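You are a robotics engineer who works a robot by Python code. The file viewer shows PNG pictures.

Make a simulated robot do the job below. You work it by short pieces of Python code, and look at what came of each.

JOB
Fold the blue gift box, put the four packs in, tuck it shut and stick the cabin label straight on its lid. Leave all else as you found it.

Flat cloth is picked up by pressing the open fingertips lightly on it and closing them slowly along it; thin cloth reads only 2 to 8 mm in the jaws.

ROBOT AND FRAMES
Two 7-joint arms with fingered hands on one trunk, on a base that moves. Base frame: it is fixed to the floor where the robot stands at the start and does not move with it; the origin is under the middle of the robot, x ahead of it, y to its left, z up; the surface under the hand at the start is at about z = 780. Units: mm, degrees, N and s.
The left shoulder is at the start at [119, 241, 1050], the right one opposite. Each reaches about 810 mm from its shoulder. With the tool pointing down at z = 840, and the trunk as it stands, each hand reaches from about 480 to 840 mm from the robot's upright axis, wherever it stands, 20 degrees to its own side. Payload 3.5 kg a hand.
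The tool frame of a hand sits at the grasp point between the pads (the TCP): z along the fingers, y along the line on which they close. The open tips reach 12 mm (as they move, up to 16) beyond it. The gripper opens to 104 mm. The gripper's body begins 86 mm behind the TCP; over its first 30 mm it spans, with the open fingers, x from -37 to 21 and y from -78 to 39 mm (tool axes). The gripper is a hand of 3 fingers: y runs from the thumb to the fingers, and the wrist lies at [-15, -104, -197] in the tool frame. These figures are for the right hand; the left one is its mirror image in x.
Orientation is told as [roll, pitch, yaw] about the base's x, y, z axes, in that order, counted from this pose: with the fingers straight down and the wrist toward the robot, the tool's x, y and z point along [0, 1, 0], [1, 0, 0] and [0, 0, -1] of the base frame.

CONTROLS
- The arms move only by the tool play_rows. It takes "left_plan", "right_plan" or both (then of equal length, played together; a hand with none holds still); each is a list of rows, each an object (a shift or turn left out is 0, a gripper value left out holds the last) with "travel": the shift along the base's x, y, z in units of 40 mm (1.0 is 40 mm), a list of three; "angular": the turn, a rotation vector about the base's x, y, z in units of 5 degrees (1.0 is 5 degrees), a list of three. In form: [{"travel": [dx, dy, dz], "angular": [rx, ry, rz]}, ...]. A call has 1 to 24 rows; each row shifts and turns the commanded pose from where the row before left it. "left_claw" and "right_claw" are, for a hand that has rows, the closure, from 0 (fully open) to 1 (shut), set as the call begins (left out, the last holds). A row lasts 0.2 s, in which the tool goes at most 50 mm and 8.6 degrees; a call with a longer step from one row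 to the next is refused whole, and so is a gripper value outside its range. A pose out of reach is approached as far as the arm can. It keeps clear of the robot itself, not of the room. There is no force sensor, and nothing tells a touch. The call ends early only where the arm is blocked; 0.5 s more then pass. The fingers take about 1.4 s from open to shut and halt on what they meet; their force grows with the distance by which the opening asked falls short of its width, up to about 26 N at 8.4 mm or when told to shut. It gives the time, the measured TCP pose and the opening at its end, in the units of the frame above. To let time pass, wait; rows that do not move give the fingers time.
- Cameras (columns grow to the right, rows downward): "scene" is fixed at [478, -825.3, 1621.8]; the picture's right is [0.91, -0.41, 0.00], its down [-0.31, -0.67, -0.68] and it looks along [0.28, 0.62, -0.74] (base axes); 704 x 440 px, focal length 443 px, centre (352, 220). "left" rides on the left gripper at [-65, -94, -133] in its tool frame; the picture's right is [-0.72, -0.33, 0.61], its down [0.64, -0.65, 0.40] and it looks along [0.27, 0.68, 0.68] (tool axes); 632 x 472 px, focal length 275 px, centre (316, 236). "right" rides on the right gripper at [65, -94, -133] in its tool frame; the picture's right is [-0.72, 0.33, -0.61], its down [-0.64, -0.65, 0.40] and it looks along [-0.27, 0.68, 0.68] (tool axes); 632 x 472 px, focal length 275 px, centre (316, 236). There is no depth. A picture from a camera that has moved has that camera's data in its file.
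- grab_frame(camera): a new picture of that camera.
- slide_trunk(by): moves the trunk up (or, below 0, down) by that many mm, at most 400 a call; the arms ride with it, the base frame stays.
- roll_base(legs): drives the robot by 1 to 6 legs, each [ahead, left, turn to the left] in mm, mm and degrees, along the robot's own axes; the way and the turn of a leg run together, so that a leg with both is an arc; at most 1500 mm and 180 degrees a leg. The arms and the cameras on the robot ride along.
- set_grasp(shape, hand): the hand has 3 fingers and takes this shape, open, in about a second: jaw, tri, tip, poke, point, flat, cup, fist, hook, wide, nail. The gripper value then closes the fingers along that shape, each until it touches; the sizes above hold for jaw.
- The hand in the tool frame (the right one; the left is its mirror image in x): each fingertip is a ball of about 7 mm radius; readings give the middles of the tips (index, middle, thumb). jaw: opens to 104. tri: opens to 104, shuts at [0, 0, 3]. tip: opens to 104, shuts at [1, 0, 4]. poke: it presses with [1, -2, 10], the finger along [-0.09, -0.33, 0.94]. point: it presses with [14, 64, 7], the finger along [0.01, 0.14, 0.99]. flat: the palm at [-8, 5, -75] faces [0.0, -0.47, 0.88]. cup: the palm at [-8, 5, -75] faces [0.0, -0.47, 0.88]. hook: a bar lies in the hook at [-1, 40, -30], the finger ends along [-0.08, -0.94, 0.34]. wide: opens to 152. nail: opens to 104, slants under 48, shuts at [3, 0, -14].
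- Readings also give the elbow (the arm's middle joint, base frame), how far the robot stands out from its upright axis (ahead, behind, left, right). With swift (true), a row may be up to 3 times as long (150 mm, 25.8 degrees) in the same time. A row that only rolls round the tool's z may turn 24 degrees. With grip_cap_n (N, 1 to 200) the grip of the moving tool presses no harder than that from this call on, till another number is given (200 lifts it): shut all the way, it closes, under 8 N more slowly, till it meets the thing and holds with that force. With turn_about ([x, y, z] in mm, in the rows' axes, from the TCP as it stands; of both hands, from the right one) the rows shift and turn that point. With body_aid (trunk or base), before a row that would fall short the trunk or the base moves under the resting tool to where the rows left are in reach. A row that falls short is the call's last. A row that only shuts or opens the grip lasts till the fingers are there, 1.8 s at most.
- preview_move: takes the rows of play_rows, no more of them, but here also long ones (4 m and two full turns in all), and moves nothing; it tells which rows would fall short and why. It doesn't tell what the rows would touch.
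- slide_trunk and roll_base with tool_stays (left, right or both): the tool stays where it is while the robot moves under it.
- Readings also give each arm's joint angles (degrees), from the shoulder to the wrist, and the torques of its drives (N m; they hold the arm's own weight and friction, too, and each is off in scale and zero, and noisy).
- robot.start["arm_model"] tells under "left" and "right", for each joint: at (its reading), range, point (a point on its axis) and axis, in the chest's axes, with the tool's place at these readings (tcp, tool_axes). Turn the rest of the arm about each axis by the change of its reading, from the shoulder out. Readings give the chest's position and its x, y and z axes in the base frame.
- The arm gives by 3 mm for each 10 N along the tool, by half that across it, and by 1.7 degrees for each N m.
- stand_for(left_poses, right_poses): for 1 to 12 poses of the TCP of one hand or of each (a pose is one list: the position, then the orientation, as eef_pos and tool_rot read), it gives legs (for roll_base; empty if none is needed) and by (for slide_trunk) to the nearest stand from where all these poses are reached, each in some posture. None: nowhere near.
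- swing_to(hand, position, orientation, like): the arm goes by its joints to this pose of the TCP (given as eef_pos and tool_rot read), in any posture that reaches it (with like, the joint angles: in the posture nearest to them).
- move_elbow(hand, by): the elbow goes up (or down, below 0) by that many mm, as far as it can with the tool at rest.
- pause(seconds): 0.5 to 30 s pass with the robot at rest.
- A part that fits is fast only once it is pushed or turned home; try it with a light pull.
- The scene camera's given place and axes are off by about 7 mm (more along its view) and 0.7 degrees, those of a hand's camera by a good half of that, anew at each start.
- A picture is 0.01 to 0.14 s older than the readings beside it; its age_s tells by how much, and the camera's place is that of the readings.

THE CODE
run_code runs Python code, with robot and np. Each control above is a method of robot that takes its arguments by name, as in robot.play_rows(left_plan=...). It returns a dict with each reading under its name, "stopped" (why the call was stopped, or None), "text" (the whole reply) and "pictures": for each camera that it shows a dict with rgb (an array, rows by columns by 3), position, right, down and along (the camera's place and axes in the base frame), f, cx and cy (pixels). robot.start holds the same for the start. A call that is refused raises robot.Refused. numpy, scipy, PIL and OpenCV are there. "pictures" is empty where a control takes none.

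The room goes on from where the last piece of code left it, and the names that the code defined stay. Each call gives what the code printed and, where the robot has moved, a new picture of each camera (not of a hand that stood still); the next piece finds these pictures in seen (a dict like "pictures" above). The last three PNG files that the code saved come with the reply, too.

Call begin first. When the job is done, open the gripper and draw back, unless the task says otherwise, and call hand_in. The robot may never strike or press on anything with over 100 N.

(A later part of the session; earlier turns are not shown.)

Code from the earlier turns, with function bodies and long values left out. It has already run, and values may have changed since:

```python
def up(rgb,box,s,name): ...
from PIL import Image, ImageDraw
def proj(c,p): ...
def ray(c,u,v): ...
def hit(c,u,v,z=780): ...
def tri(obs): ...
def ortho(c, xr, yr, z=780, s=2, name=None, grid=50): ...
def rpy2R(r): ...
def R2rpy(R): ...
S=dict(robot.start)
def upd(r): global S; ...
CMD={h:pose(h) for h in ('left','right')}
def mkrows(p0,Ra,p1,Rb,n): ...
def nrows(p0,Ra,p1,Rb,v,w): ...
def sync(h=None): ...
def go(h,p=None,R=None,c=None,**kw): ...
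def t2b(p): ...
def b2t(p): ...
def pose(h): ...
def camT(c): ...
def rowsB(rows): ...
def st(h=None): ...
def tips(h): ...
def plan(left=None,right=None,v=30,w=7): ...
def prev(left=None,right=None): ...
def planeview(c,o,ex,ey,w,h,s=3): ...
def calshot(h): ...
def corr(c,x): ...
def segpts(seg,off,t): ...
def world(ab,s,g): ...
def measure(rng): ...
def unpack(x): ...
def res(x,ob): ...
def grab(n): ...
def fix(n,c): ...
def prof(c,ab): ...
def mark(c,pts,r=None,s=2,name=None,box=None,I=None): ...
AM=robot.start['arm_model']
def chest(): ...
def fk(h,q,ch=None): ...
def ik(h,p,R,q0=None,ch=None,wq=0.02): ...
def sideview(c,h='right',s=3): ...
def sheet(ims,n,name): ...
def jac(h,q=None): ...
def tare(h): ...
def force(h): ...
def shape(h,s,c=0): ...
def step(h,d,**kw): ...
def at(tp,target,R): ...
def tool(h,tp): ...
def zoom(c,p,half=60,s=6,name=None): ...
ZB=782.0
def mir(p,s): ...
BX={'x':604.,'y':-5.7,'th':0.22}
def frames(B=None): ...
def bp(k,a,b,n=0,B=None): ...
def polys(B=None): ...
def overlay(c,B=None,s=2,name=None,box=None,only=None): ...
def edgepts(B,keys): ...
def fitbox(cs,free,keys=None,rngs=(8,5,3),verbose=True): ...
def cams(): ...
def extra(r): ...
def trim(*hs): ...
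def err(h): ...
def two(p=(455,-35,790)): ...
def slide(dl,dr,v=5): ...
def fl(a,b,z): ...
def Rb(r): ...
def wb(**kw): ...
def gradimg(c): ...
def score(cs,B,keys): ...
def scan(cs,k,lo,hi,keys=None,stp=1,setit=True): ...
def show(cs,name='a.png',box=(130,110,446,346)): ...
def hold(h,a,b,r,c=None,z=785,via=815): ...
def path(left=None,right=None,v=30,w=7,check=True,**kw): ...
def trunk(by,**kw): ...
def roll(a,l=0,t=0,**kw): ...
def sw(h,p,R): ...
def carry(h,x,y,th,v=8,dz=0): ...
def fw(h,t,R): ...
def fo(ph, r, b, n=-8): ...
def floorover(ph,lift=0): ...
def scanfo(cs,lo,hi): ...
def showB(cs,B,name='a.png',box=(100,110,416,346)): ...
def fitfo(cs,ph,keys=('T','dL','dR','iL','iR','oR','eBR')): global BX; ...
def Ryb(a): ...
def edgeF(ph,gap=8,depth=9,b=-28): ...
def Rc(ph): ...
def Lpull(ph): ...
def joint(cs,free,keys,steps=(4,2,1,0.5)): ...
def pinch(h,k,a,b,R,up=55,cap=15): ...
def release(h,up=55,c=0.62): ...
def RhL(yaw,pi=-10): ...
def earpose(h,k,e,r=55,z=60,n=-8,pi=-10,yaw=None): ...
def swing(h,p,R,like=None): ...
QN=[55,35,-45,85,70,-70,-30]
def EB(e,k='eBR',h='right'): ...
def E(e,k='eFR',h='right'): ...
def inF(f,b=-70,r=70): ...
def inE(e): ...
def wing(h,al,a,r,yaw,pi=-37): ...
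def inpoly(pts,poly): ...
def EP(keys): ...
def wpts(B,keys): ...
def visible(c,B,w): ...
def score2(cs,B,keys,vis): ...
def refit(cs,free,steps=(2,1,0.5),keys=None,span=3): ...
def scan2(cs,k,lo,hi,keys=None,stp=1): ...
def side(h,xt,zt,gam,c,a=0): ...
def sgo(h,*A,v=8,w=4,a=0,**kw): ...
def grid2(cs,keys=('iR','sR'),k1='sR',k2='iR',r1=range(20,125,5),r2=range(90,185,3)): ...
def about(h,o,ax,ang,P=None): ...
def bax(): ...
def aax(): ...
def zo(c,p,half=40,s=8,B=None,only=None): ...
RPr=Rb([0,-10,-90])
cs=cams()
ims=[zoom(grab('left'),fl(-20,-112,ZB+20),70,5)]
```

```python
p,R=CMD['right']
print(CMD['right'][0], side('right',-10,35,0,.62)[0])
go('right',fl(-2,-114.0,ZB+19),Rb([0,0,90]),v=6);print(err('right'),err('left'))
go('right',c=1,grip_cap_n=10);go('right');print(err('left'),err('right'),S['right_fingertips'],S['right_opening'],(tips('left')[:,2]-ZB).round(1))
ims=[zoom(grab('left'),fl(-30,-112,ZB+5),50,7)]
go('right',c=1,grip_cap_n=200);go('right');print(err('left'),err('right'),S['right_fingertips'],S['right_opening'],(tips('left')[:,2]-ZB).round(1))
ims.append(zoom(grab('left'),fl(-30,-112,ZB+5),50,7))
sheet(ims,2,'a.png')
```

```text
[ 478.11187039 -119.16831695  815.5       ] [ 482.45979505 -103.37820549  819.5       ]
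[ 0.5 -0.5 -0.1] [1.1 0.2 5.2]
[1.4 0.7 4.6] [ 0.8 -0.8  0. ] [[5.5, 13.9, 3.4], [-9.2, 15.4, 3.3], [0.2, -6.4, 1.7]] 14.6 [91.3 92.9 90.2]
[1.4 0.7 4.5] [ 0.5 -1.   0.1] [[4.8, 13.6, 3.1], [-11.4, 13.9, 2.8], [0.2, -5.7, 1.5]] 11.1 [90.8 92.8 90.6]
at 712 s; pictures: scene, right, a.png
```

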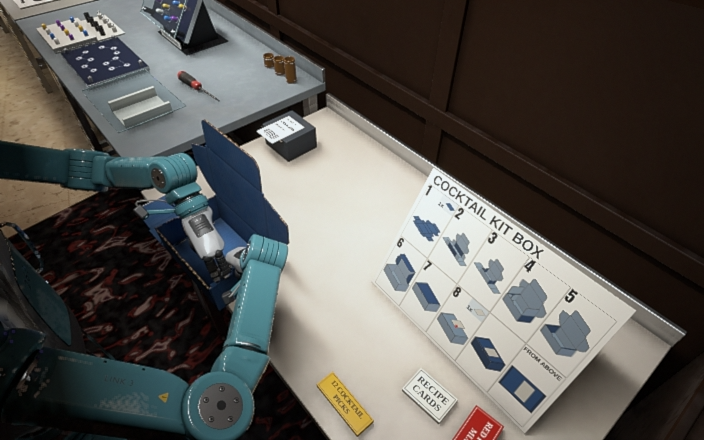

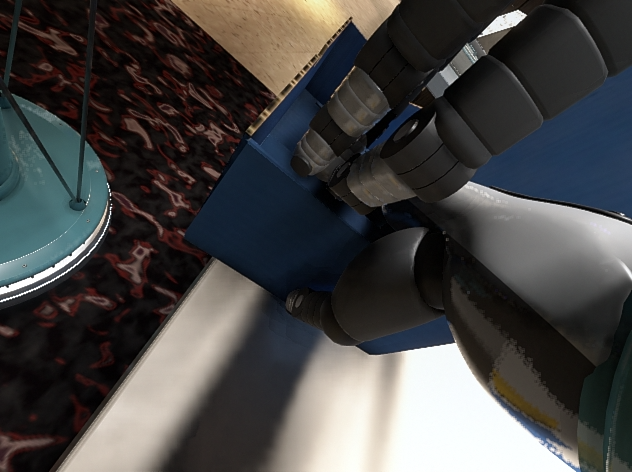

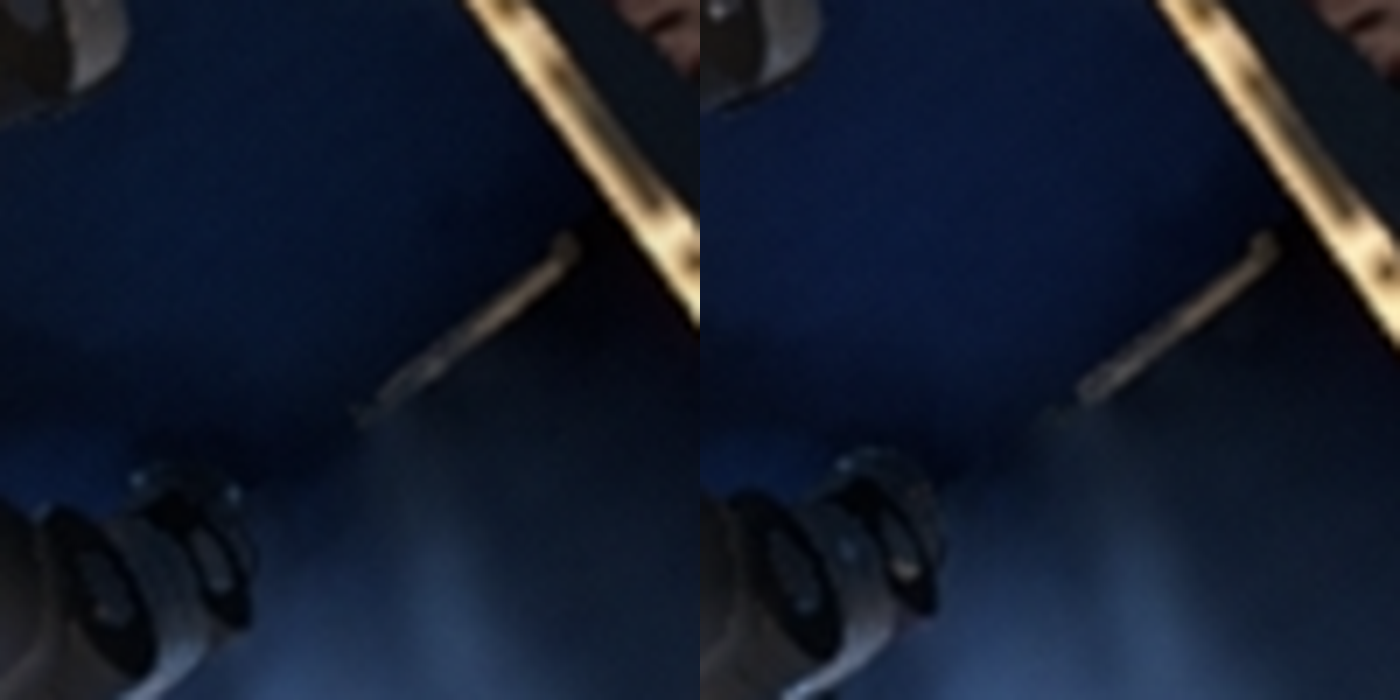

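```python
cs=cams()
refit(cs,['x','y','th','B','F','lid','oR'])
def br(I,g=0.5): 
    a=np.asarray(I).astype(float)/255; return Image.fromarray((a**g*255).astype(np.uint8))
def markp(c,I,p0,half,s,P,col=(255,0,0)):
    q=proj(c,p0);x0=int(q[0]-half);y0=int(q[1]-half);D=ImageDraw.Draw(I)
    for p in P:
        w=(proj(c,p)-[x0,y0])*s;D.ellipse([w[0]-2,w[1]-2,w[0]+2,w[1]+2],fill=col)
    return I
p0=fl(-40,-112,ZB+2)
I=br(zoom(cs[1],p0,40,10));markp(cs[1],I,p0,40,10,[fl(a,b,ZB+1.3) for a in(-25,-57) for b in (-110.5,-114.5)])
J=br(zoom(cs[1],fl(-60,-112,ZB+84),40,10))
sheet([I,J],2,'b.png')
showB(cs,BX,'a.png',box=(100,70,416,306))
```

```text
{'x': 487.0, 'y': -5.0, 'th': -3.6, 'B': 88.5, 'F': 91.0, 'lid': 0.5, 'oR': 100.0}
at 712 s; pictures: b.png, a.png
```

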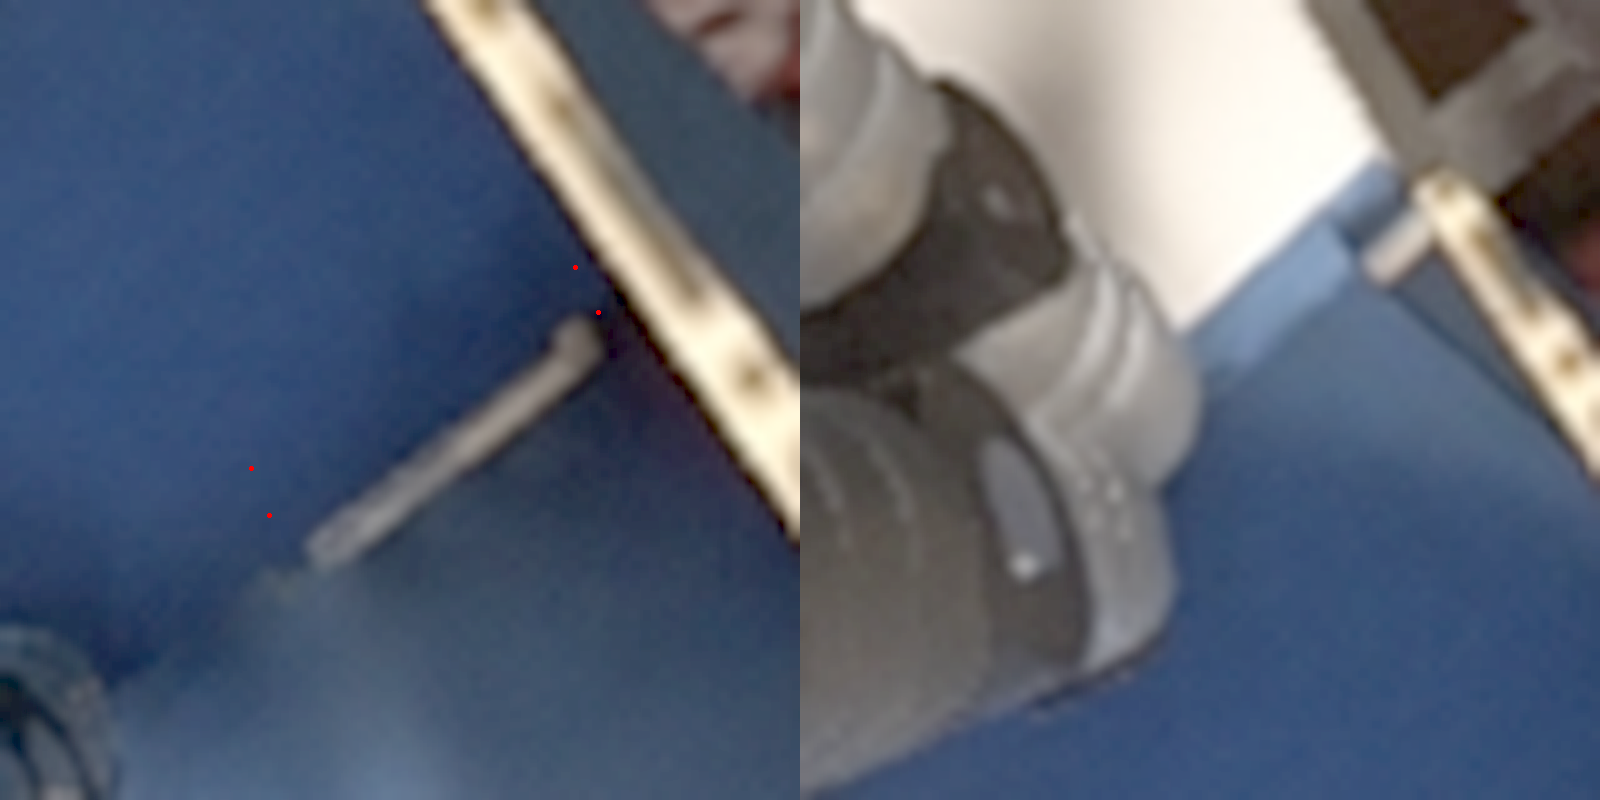

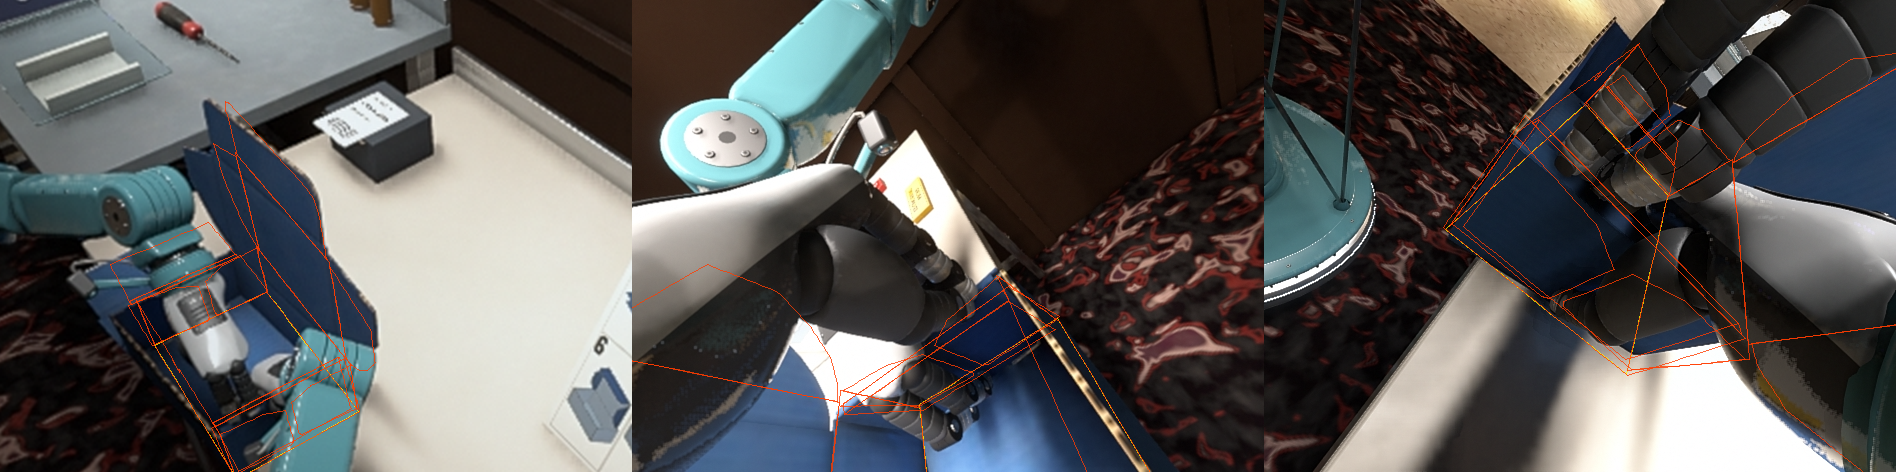

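```python
BX.update(oR=90,F=89,B=88.5,lid=-1.5)
best=[]
keys=['floor','F','B','lid','T','oL','iL','dL','dR','oR']
piv=fl(-30,-118.5,0)
for th in np.arange(-4,12,1.0):
  for dx in (-6,-3,0,3,6):
    for dy in (-6,-3,0,3,6):
        c_,s_=np.cos(np.radians(th)),np.sin(np.radians(th))
        B=wb(th=th,x=piv[0]+dx-(-30*c_+118.5*s_),y=piv[1]+dy-(-30*s_-118.5*c_))
        w,_,_=wpts(B,keys);best.append((score2(cs,B,keys,[np.ones(len(w),bool)]*3),B['x'],B['y'],th))
best.sort(reverse=True);print(np.round(best[:5],1))
BX.update(x=best[0][1],y=best[0][2],th=best[0][3])
refit(cs,['x','y','th','B','F','lid','oR'])
showB(cs,BX,'a.png',box=(100,70,416,306))
```

```text
[[549.1 474.3   1.9   4. ]
 [531.3 474.3  -1.1   4. ]
 [526.1 474.3   4.9   4. ]
 [524.2 476.4   1.5   3. ]
 [523.7 472.2   2.3   5. ]]
{'x': 474.3, 'y': 0.9, 'th': 4.0, 'B': 88.0, 'F': 89.0, 'lid': -1.0, 'oR': 91.0}
at 712 s; pictures: a.png
```

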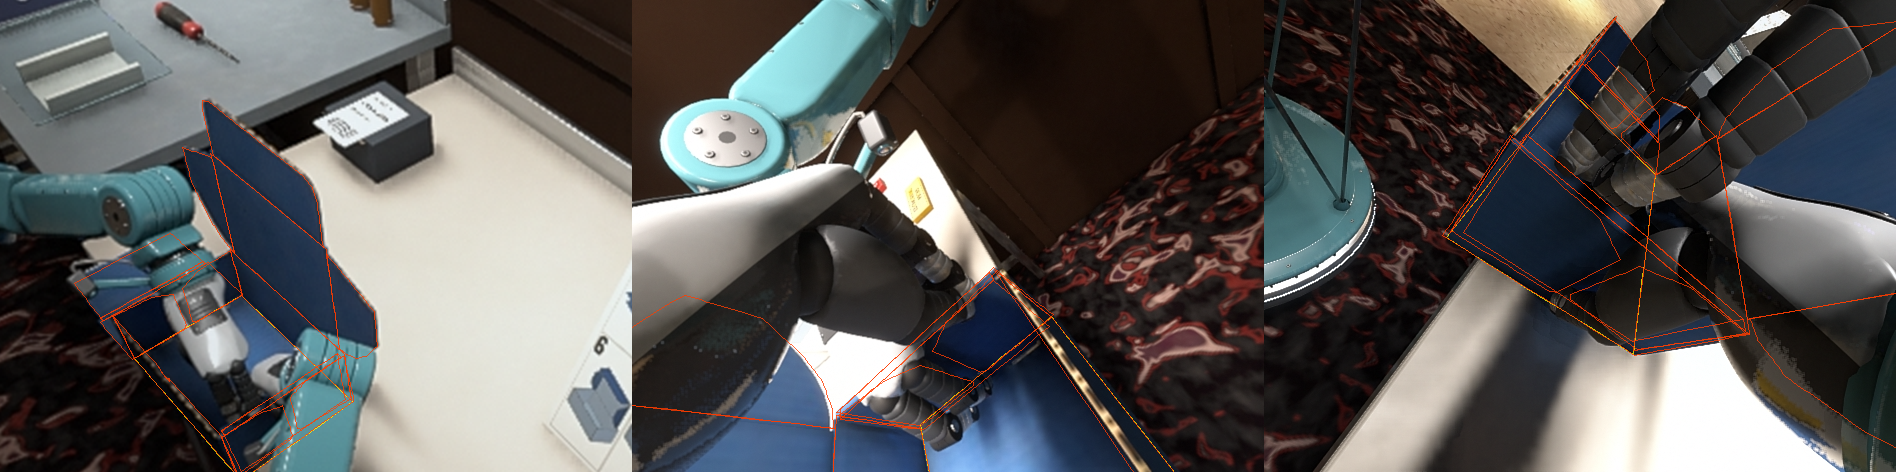

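```python
p0=fl(-40,-112,ZB+2)
I=br(zoom(cs[1],p0,40,10));markp(cs[1],I,p0,40,10,[fl(a,b,ZB+1.3) for a in(-25,-57) for b in (-110.5,-114.5)])
markp(cs[1],I,p0,40,10,[fl(a,b,ZB+1.3) for a in(-41,) for b in (-100,-105)],(0,255,0))
I.save('a.png')
def tobox(p): 
    d=np.array(p)-[BX['x'],BX['y'],ZB];t=np.radians(BX['th']);return np.stack([d[...,0]*np.cos(t)+d[...,1]*np.sin(t),-d[...,0]*np.sin(t)+d[...,1]*np.cos(t),d[...,2]],-1).round(1)
print(tobox(tips('right')),tobox(tips('left')),tobox(np.array(cs[1]['position'])))
```

```text
[[  -5.4 -104.    16. ]
 [  10.7 -105.3   16.3]
 [  -2.8 -123.6   17.6]] [[ -56.9 -110.4   90.8]
 [ -39.3 -110.1   92.8]
 [ -48.2 -104.6   90.6]] [-104.1    3.4  205. ]
at 712 s; pictures: a.png
```

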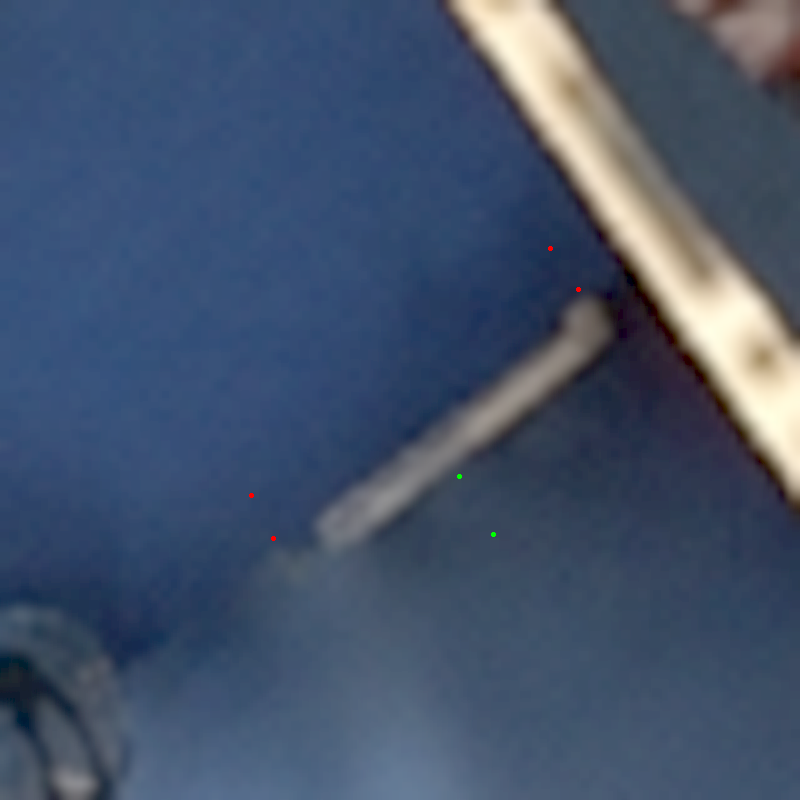

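```python
step('left',[0,0,16],v=5)
go('right',c=1,grip_cap_n=3);go('right');print(err('right'),tobox(tips('right')),S['right_opening'])
RPr=Rb([0,-6,-92])
go('left',*at([0,0,10],fl(-48,-113.5,ZB+95),RPr),v=6);print(tobox(tips('left')))
ims=[]
for z in (88,84,80,76,72):
    go('left',*at([0,0,10],fl(-48,-113.5,ZB+z),RPr),v=3);print(z,err('left'),err('right'),S['right_opening'],tobox(tips('left')).tolist())
    if z in(88,80,72):ims.append(br(zoom(grab('left'),p0,30,9)))
sheet(ims,3,'a.png')
```

```text
[ 0.   0.6 -0.1] [[  -7.3 -101.4   16.4]
 [  10.6 -102.2   15.3]
 [  -3.1 -123.8   17.2]] 11.7
[[ -51.7 -114.6  102.9]
 [ -36.5 -113.5  103.6]
 [ -44.4 -108.8  103.6]]
88 [-0.3  0.4  0.2] [-0.1  0.7 -0.4] 11.6 [[-53.2, -114.5, 94.4], [-38.0, -113.4, 95.2], [-46.0, -108.6, 95.1]]
84 [-0.2 -1.1  1.6] [-0.2  0.6 -0.4] 11.6 [[-55.8, -112.6, 92.8], [-36.6, -115.3, 92.8], [-46.1, -109.5, 92.6]]
80 [-0.8 -0.3  6.3] [-0.4  0.8 -0.3] 11.6 [[-55.9, -113.8, 92.6], [-38.1, -113.6, 92.8], [-48.3, -107.3, 92.3]]
76 [ 0.5 -0.7  9.5] [-0.1 -0.2  0. ] 11.9 [[-53.8, -115.2, 91.6], [-36.3, -114.5, 93.2], [-46.9, -107.8, 91.5]]
72 [-0.3 -1.7 11.7] [-0.5 -0.4  0.2] 11.8 [[-54.0, -115.4, 91.0], [-37.6, -114.6, 91.7], [-46.2, -108.5, 91.5]]
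at 721 s; pictures: scene, left, a.png
```

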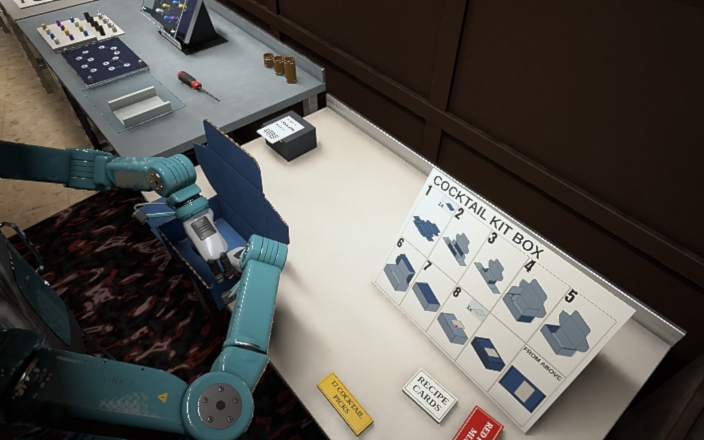

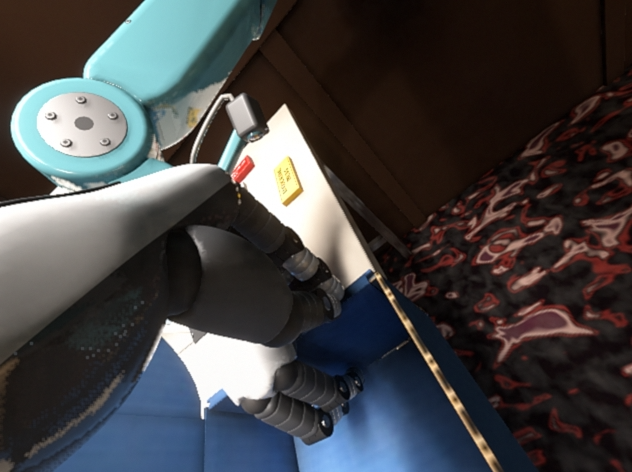

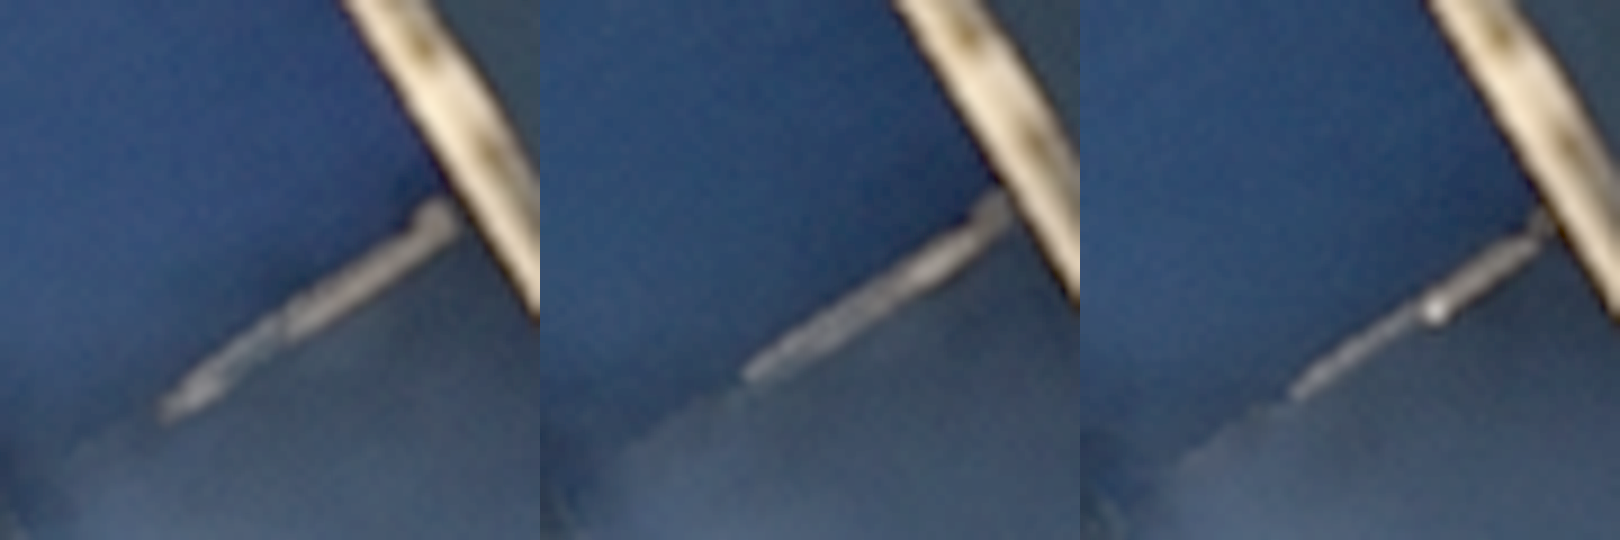

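```python
go('right',c=1,grip_cap_n=200);go('right');print(err('left'),err('right'),tobox(tips('right')).tolist(),S['right_opening'],tobox(tips('left')).tolist())
ims=[br(zoom(grab('left'),p0,45,6))]
go('right',c=0.7);go('right');print(err('left'),err('right'),tobox(tips('right')).tolist(),S['right_opening'],tobox(tips('left')).tolist())
ims.append(br(zoom(grab('left'),p0,45,6)))
sheet(ims,2,'a.png')
```

```text
[-0.1 -1.3 11.6] [-0.6 -0.4 -0.1] [[-8.5, -104.2, 16.0], [10.1, -104.6, 16.4], [-3.8, -122.9, 16.5]] 8.9 [[-54.0, -114.9, 89.2], [-36.4, -113.8, 92.5], [-46.3, -109.2, 91.0]]
[-0.4 -1.4 11.9] [0.  0.2 0.3] [[-5.8, -93.6, 15.2], [12.2, -94.8, 16.6], [-4.7, -140.0, 16.0]] 32.4 [[-55.1, -113.0, 90.8], [-37.6, -112.8, 91.4], [-46.2, -108.4, 90.1]]
at 726 s; pictures: scene, right, a.png
```

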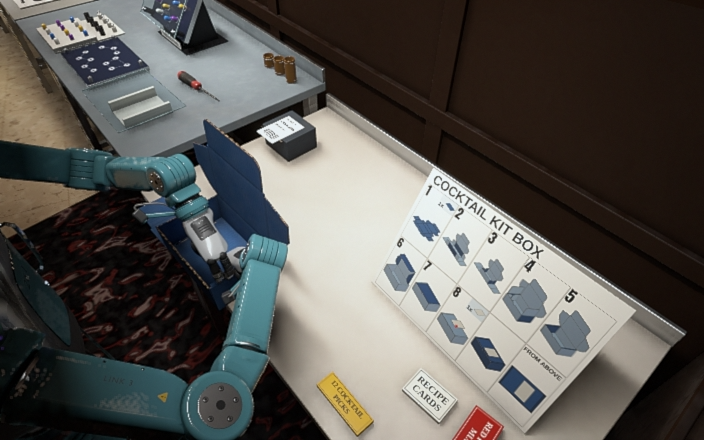

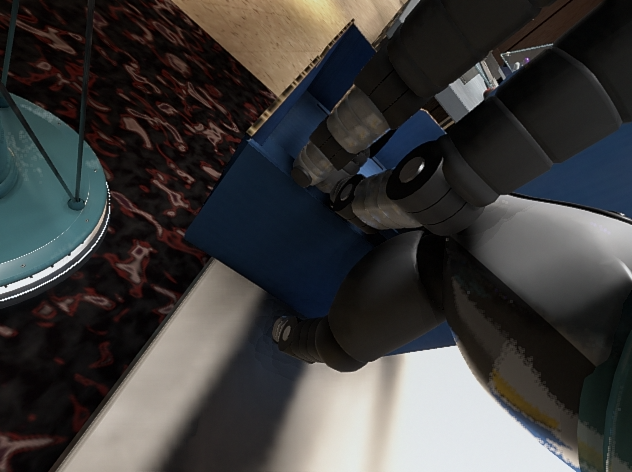

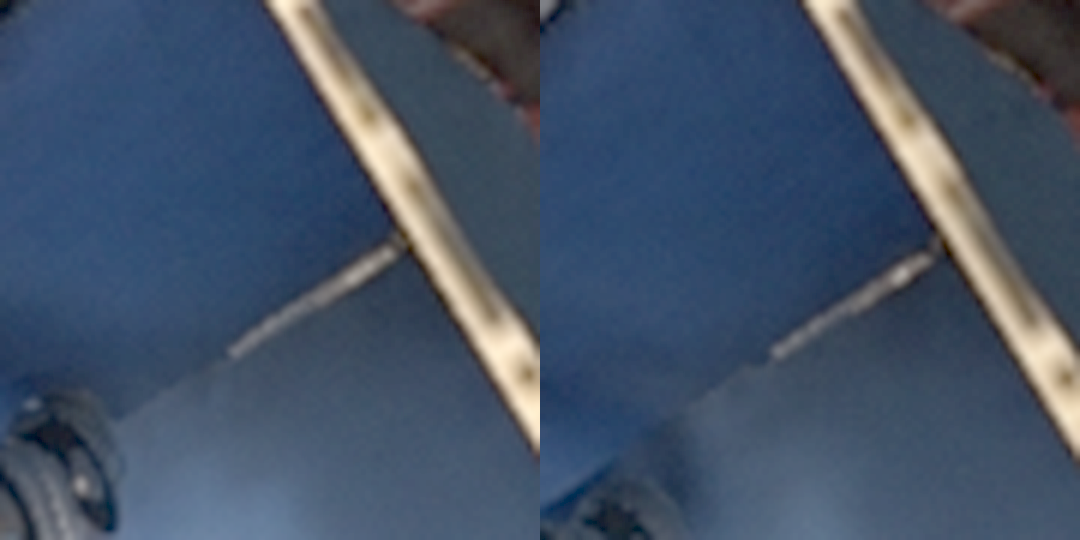

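```python
step('left',[0,0,12],v=4);print(err('left'),tobox(tips('left')).tolist())
step('left',[0,0,15],v=4)
ims=[br(zoom(grab('left'),p0,45,6))]
upd(robot.pause(seconds=2))
ims.append(br(zoom(grab('left'),p0,45,6)))
sheet(ims,2,'a.png')
```

```text
[0.4 1.5 1.4] [[-54.0, -110.0, 92.6], [-36.5, -113.0, 93.9], [-44.6, -106.5, 92.8]]
at 731 s; pictures: scene, left, a.png
```

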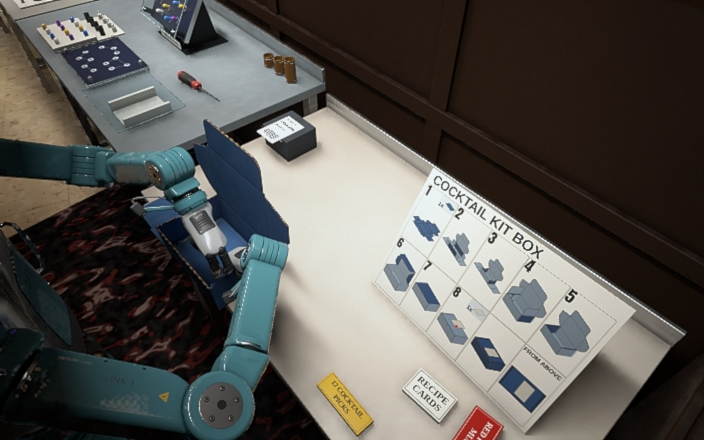

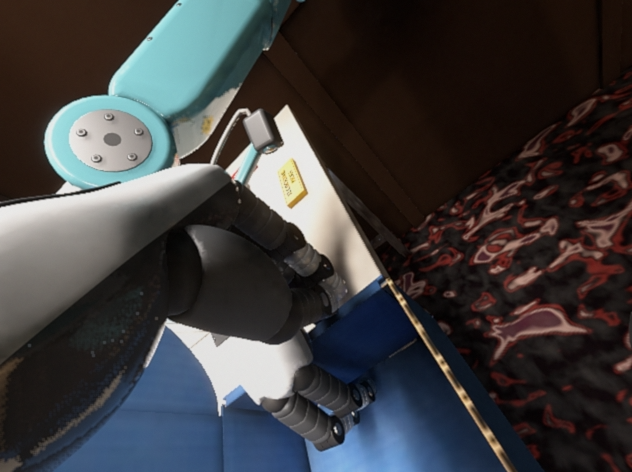

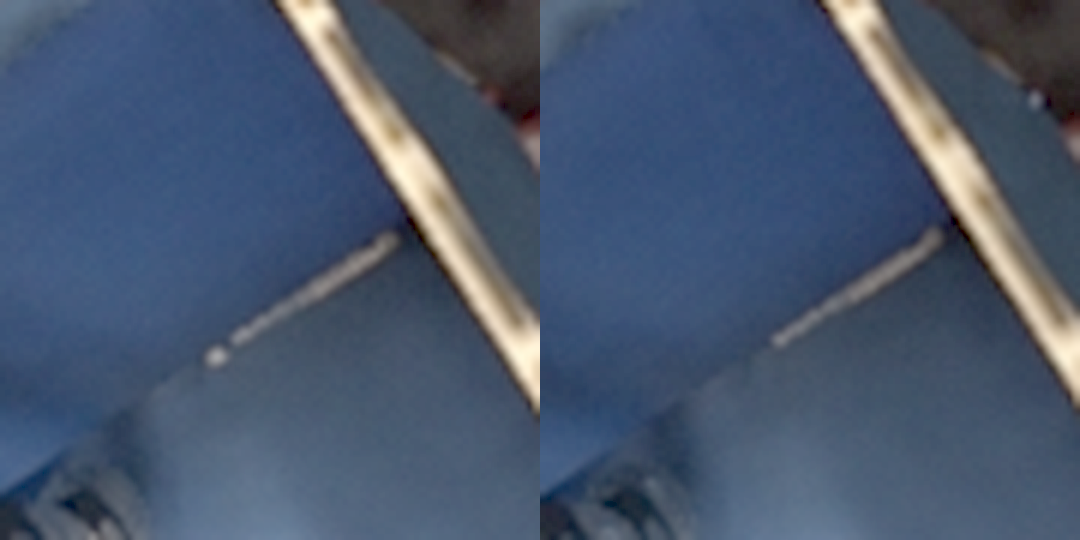

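```python
go('left',fl(-30,60,ZB+150),Rb([0,-6,-92]),v=25)
step('right',[0,0,100],v=12)
upd(robot.pause(seconds=1))
cs=cams();BX.update(oR=90,sR=90,iR=90,eFR=90,eBR=90);refit(cs,['x','y','th','B','F','lid','oR','eFL','eBL']);showB(cs,BX,'a.png',box=(100,70,416,306))
br(zoom(cs[1],fl(0,-112,ZB+40),100,4),0.7).save('b.png')
```

```text
{'x': 476.3, 'y': 0.9, 'th': 3.2, 'B': 88.5, 'F': 89.0, 'lid': -2.0, 'oR': 90.5, 'eFL': 87.5, 'eBL': 88.5}
at 737 s; pictures: scene, right, left, a.png, b.png
```

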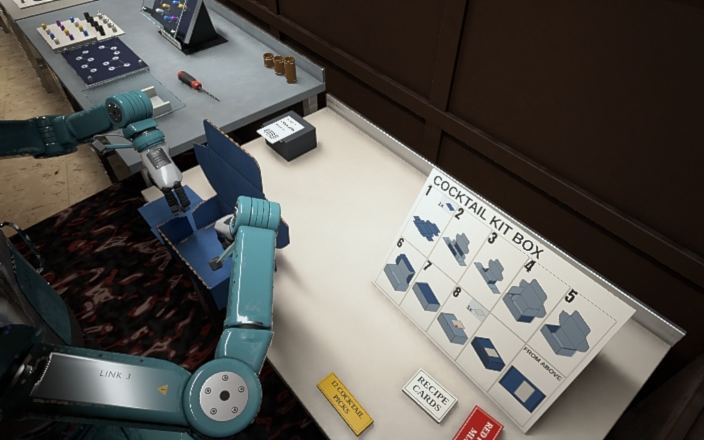

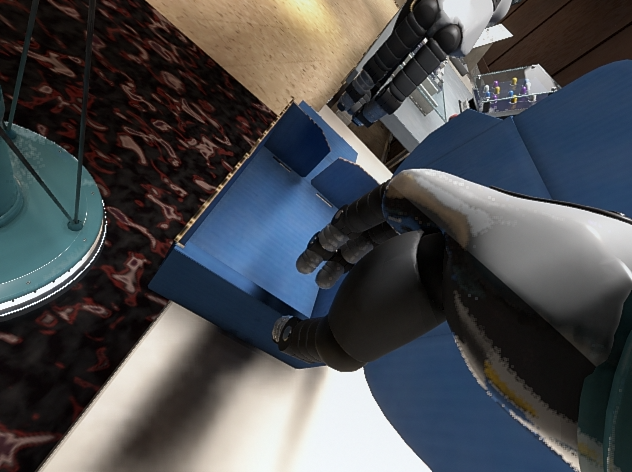

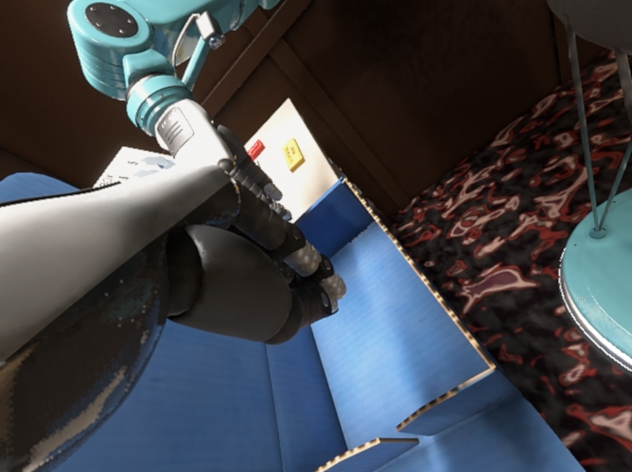

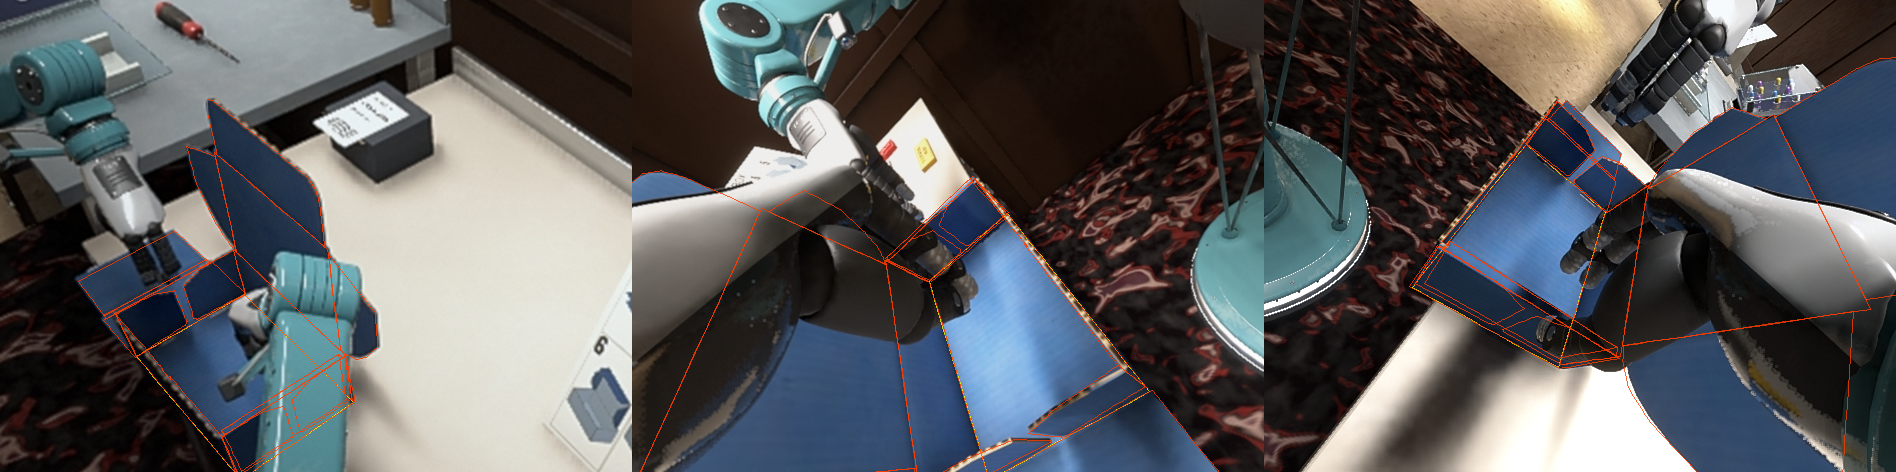

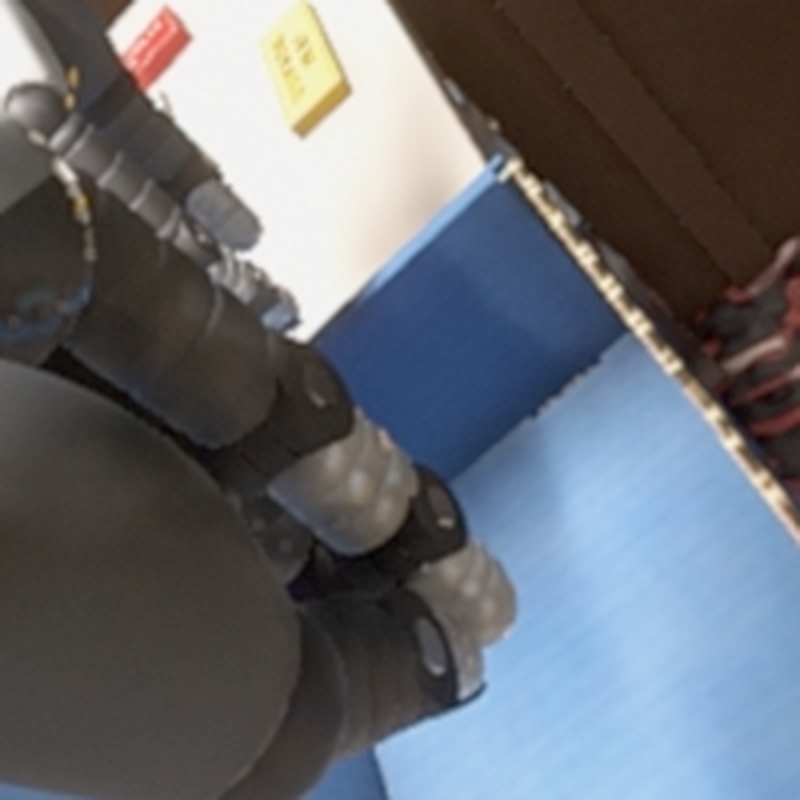

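```python
go('right',fl(5,-22,ZB+110),Rb([0,0,88]),c=0.55)
hold('right',5,-22,[0,0,88],c=0.55,z=786,via=815)
Rw=Rb([0,-37,-25])
P1=fw('left',fl(-66,183,768),Rw);P0=(P1[0]+[-48,0,0],Rw);PU=(P0[0]+[0,0,130],Rw)
for P_ in (PU,P0,P1,wing('left',46,-48,64,52),wing('left',95,-20,64,78)): print(sw('left',*P_),ik('left',*P_))
```

```text
hold right [ 0.4  1.2 10.1]
(252, array([ 99., 285., 914.])) (array([ 12.62335885,  74.46454098, -92.27467058, 140.32483536,
       -81.84337384, -64.35035845, 109.53243363]), np.float64(0.07125721844276256))
(381, array([ 99., 285., 784.])) (array([  27.88432514,   56.25501203, -112.64629586,  109.87228158,
        -83.11773547,  -73.40849742,  126.01402797]), np.float64(0.06170815018606305))
(385, array([147., 285., 784.])) (array([  28.85333919,   56.93143401, -104.69981058,  108.90746992,
        -80.14639224,  -65.07539374,  126.62128283]), np.float64(0.06991764382316451))
(380, array([241., 376., 838.])) (array([ 16.8730464 ,  71.57197033, -69.88910685, 110.0699366 ,
        52.17877813,  27.42027996, -11.11363085]), np.float64(0.03326917903772156))
(440, array([382., 386., 862.])) (array([  5.28864299,  30.49152704,  -3.4052791 ,  93.44426091,
       104.06750747, -69.86655704, -87.00096285]), np.float64(0.02046163026366147))
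at 741 s; pictures: scene, right
```

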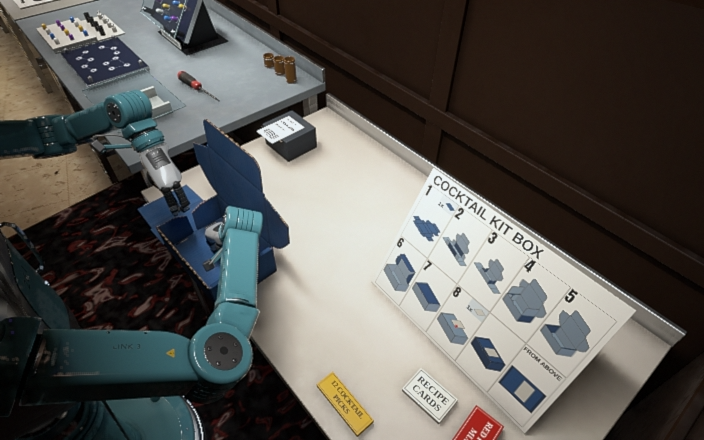

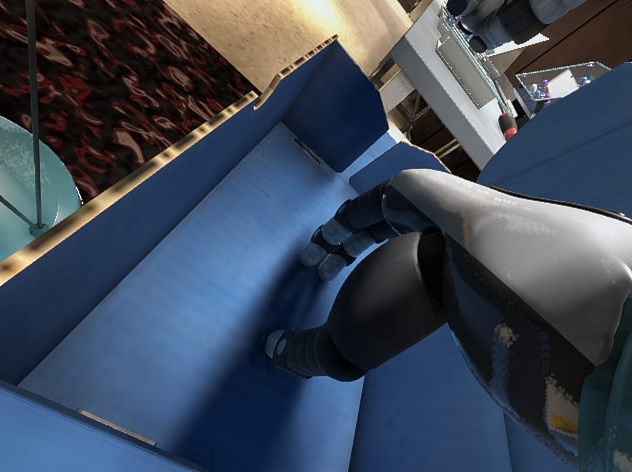

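```python
print(AM['left']['range'])
WS=[(0,-66,64,25),(10,-65,64,25),(22,-62,64,28),(34,-56,64,38),(46,-48,64,52),(58,-38,64,66),(70,-32,64,72),(80,-25,64,75),(90,-20,64,78),(95,-20,64,78)]
for du in (0,-70,-110):
    q=QN;print(du)
    for P_ in [PU,P0,P1]+[wing('left',*w_) for w_ in WS[2::2]]:
        q,e=ik('left',P_[0]-[du,0,0],P_[1],q);print(q.round(),round(e,1))
```

```text
[[-66.0, 170.0], [-23.0, 147.0], [-147.0, 147.0], [2.0, 144.0], [-164.0, 164.0], [-115.0, 115.0], [-172.0, 172.0]]
0
[ 10.  74. -90. 140. -82. -64. 109.] 0.1
[ 11.  58. -91. 110. -89. -63. 125.] 0.0
[ 16.  58. -88. 109. -84. -58. 126.] 0.0
[ 18.  63. -88. 116. -83. -54. 124.] 0.0
[  39.   72.  -96.  110. -117.  -34.  161.] 0.0
[  88.   60. -147.  103. -120.  -44.  172.] 18.5
[  90.   55. -147.  102. -120.  -43.  172.] 29.5
-70
[-39.  13.   4. 138.  54. -21. -45.] 0.0
[ -29.   -6.   13.  108.   95.  -35. -104.] 0.0
[-21.  -4.  11. 105.  88. -33. -95.] 0.0
[-22.  -2.  11. 111.  81. -36. -84.] 0.0
[ -7.  16.  11. 101.  91. -57. -82.] 0.0
[ 12.  23.   4.  84.  96. -75. -87.] 0.0
[ 20.  22.   0.  77.  96. -80. -88.] 0.0
-110
[-30.  11.   4. 135.  48. -27. -39.] 0.0
[-23.  -4.  11. 105.  89. -33. -97.] 0.0
[-15.  -3.  10. 101.  83. -32. -89.] 0.0
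[-14.  -1.  11. 107.  75. -35. -79.] 0.0
[  1.  15.  10.  95.  88. -58. -81.] 0.0
[ 21.  21.   4.  74.  93. -77. -89.] 0.0
[ 29.  20.  -0.  65.  93. -82. -91.] 0.0
at 741 s; pictures: none, as the robot has not moved
```

```python
step('right',[0,0,40],v=10)
roll(-80,tool_stays='right'); sync()
st()
go('left',[330,200,960],Rb([0,-20,-55]))
shape('left','flat')
PU=(P0[0]+[0,0,70],Rw)
print(ik('left',*PU,[-25,0,10,115,70,-30,-75]))
go('left',*PU); st('left')
```

```text
base [-64.   4.   0.] -0.1 chest [  -5.    5. 1165.]
left pos [360.5  61.4 931.6] rpy [ -0.2  -6.3 -87.4] err [0. 0. 0.] 0.0 open 0.2 q [56.5, 33.4, -45.0, 114.7, 81.2, -78.6, -24.2] elb [223. 393. 999.]
right pos [482.9 -20.4 824.2] rpy [ 0.3  0.  91.5] err [0. 0. 0.] 0.0 open 46.8 q [70.5, 15.9, -65.0, 65.4, 87.6, -68.5, -54.0] elb [ 278. -292. 1032.]
(array([-33.69093059,  -0.94050378,   9.10507285, 124.53638576,
        77.69780655, -30.04392397, -78.4962314 ]), np.float64(0.004814705916400949))
left pos [280.2 196.  758. ] rpy [ -0.3 -37.  -21.9] err [-0.6 -0.6 -1. ] 0.4 open 0.1 q [-33.9, 26.9, -8.4, 123.8, 16.2, -2.0, -2.5] elb [-146.  379.  945.]
at 749 s; pictures: scene, right, left
```

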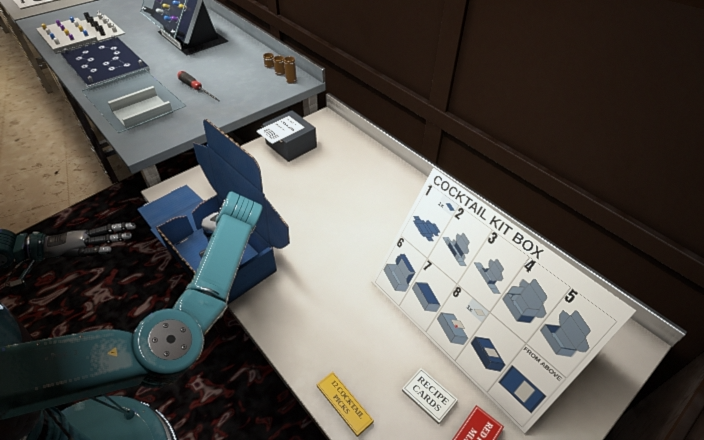

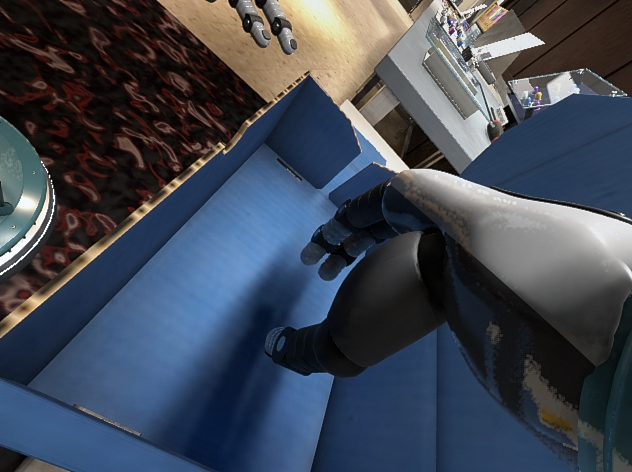

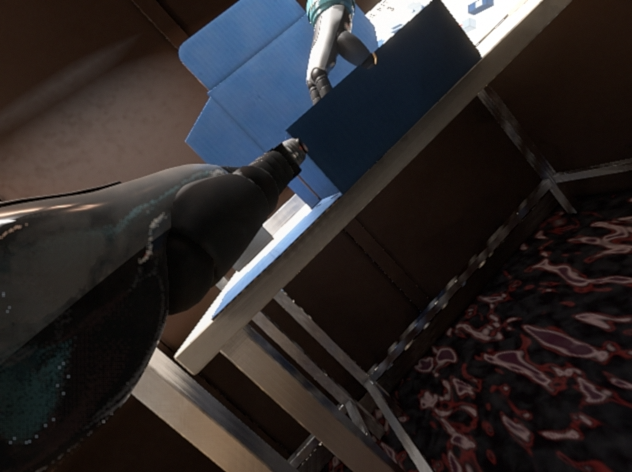

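```python
cs=cams();refit(cs,['x','y','th'],steps=(1,0.5))
hold('right',5,-22,[0,0,88],c=0.55,z=786,via=815)
P1=fw('left',fl(-66,183,768),Rw);P0=(P1[0]+[-45,0,0],Rw)
go('left',*P0,v=20);go('left',*P1,v=10);st('left');print(tobox(tips('left')),tips('left'))
cs=cams();showB(cs,BX,'a.png',box=(100,70,416,306))
```

```text
{'x': 477.3, 'y': 0.9, 'th': 3.2}
hold right [0.6 1.9 7.2]
left pos [330.7 194.9 690.7] rpy [ -0.1 -37.2 -21.9] err [ 0.9 -1.8  1.7] 0.3 open 0.1 q [-18.3, 26.5, -16.3, 103.7, 16.5, 4.6, -0.8] elb [-86. 372. 909.]
[[ -84.8  166.1  -18.5]
 [ -65.   180.4  -12.2]
 [-137.   157.9  -19.7]] [[383.390685   161.99083126 763.488594  ]
 [402.32568081 177.43944093 769.76684162]
 [331.64913456 150.93663627 762.25703768]]
at 755 s; pictures: scene, right, left, a.png
```

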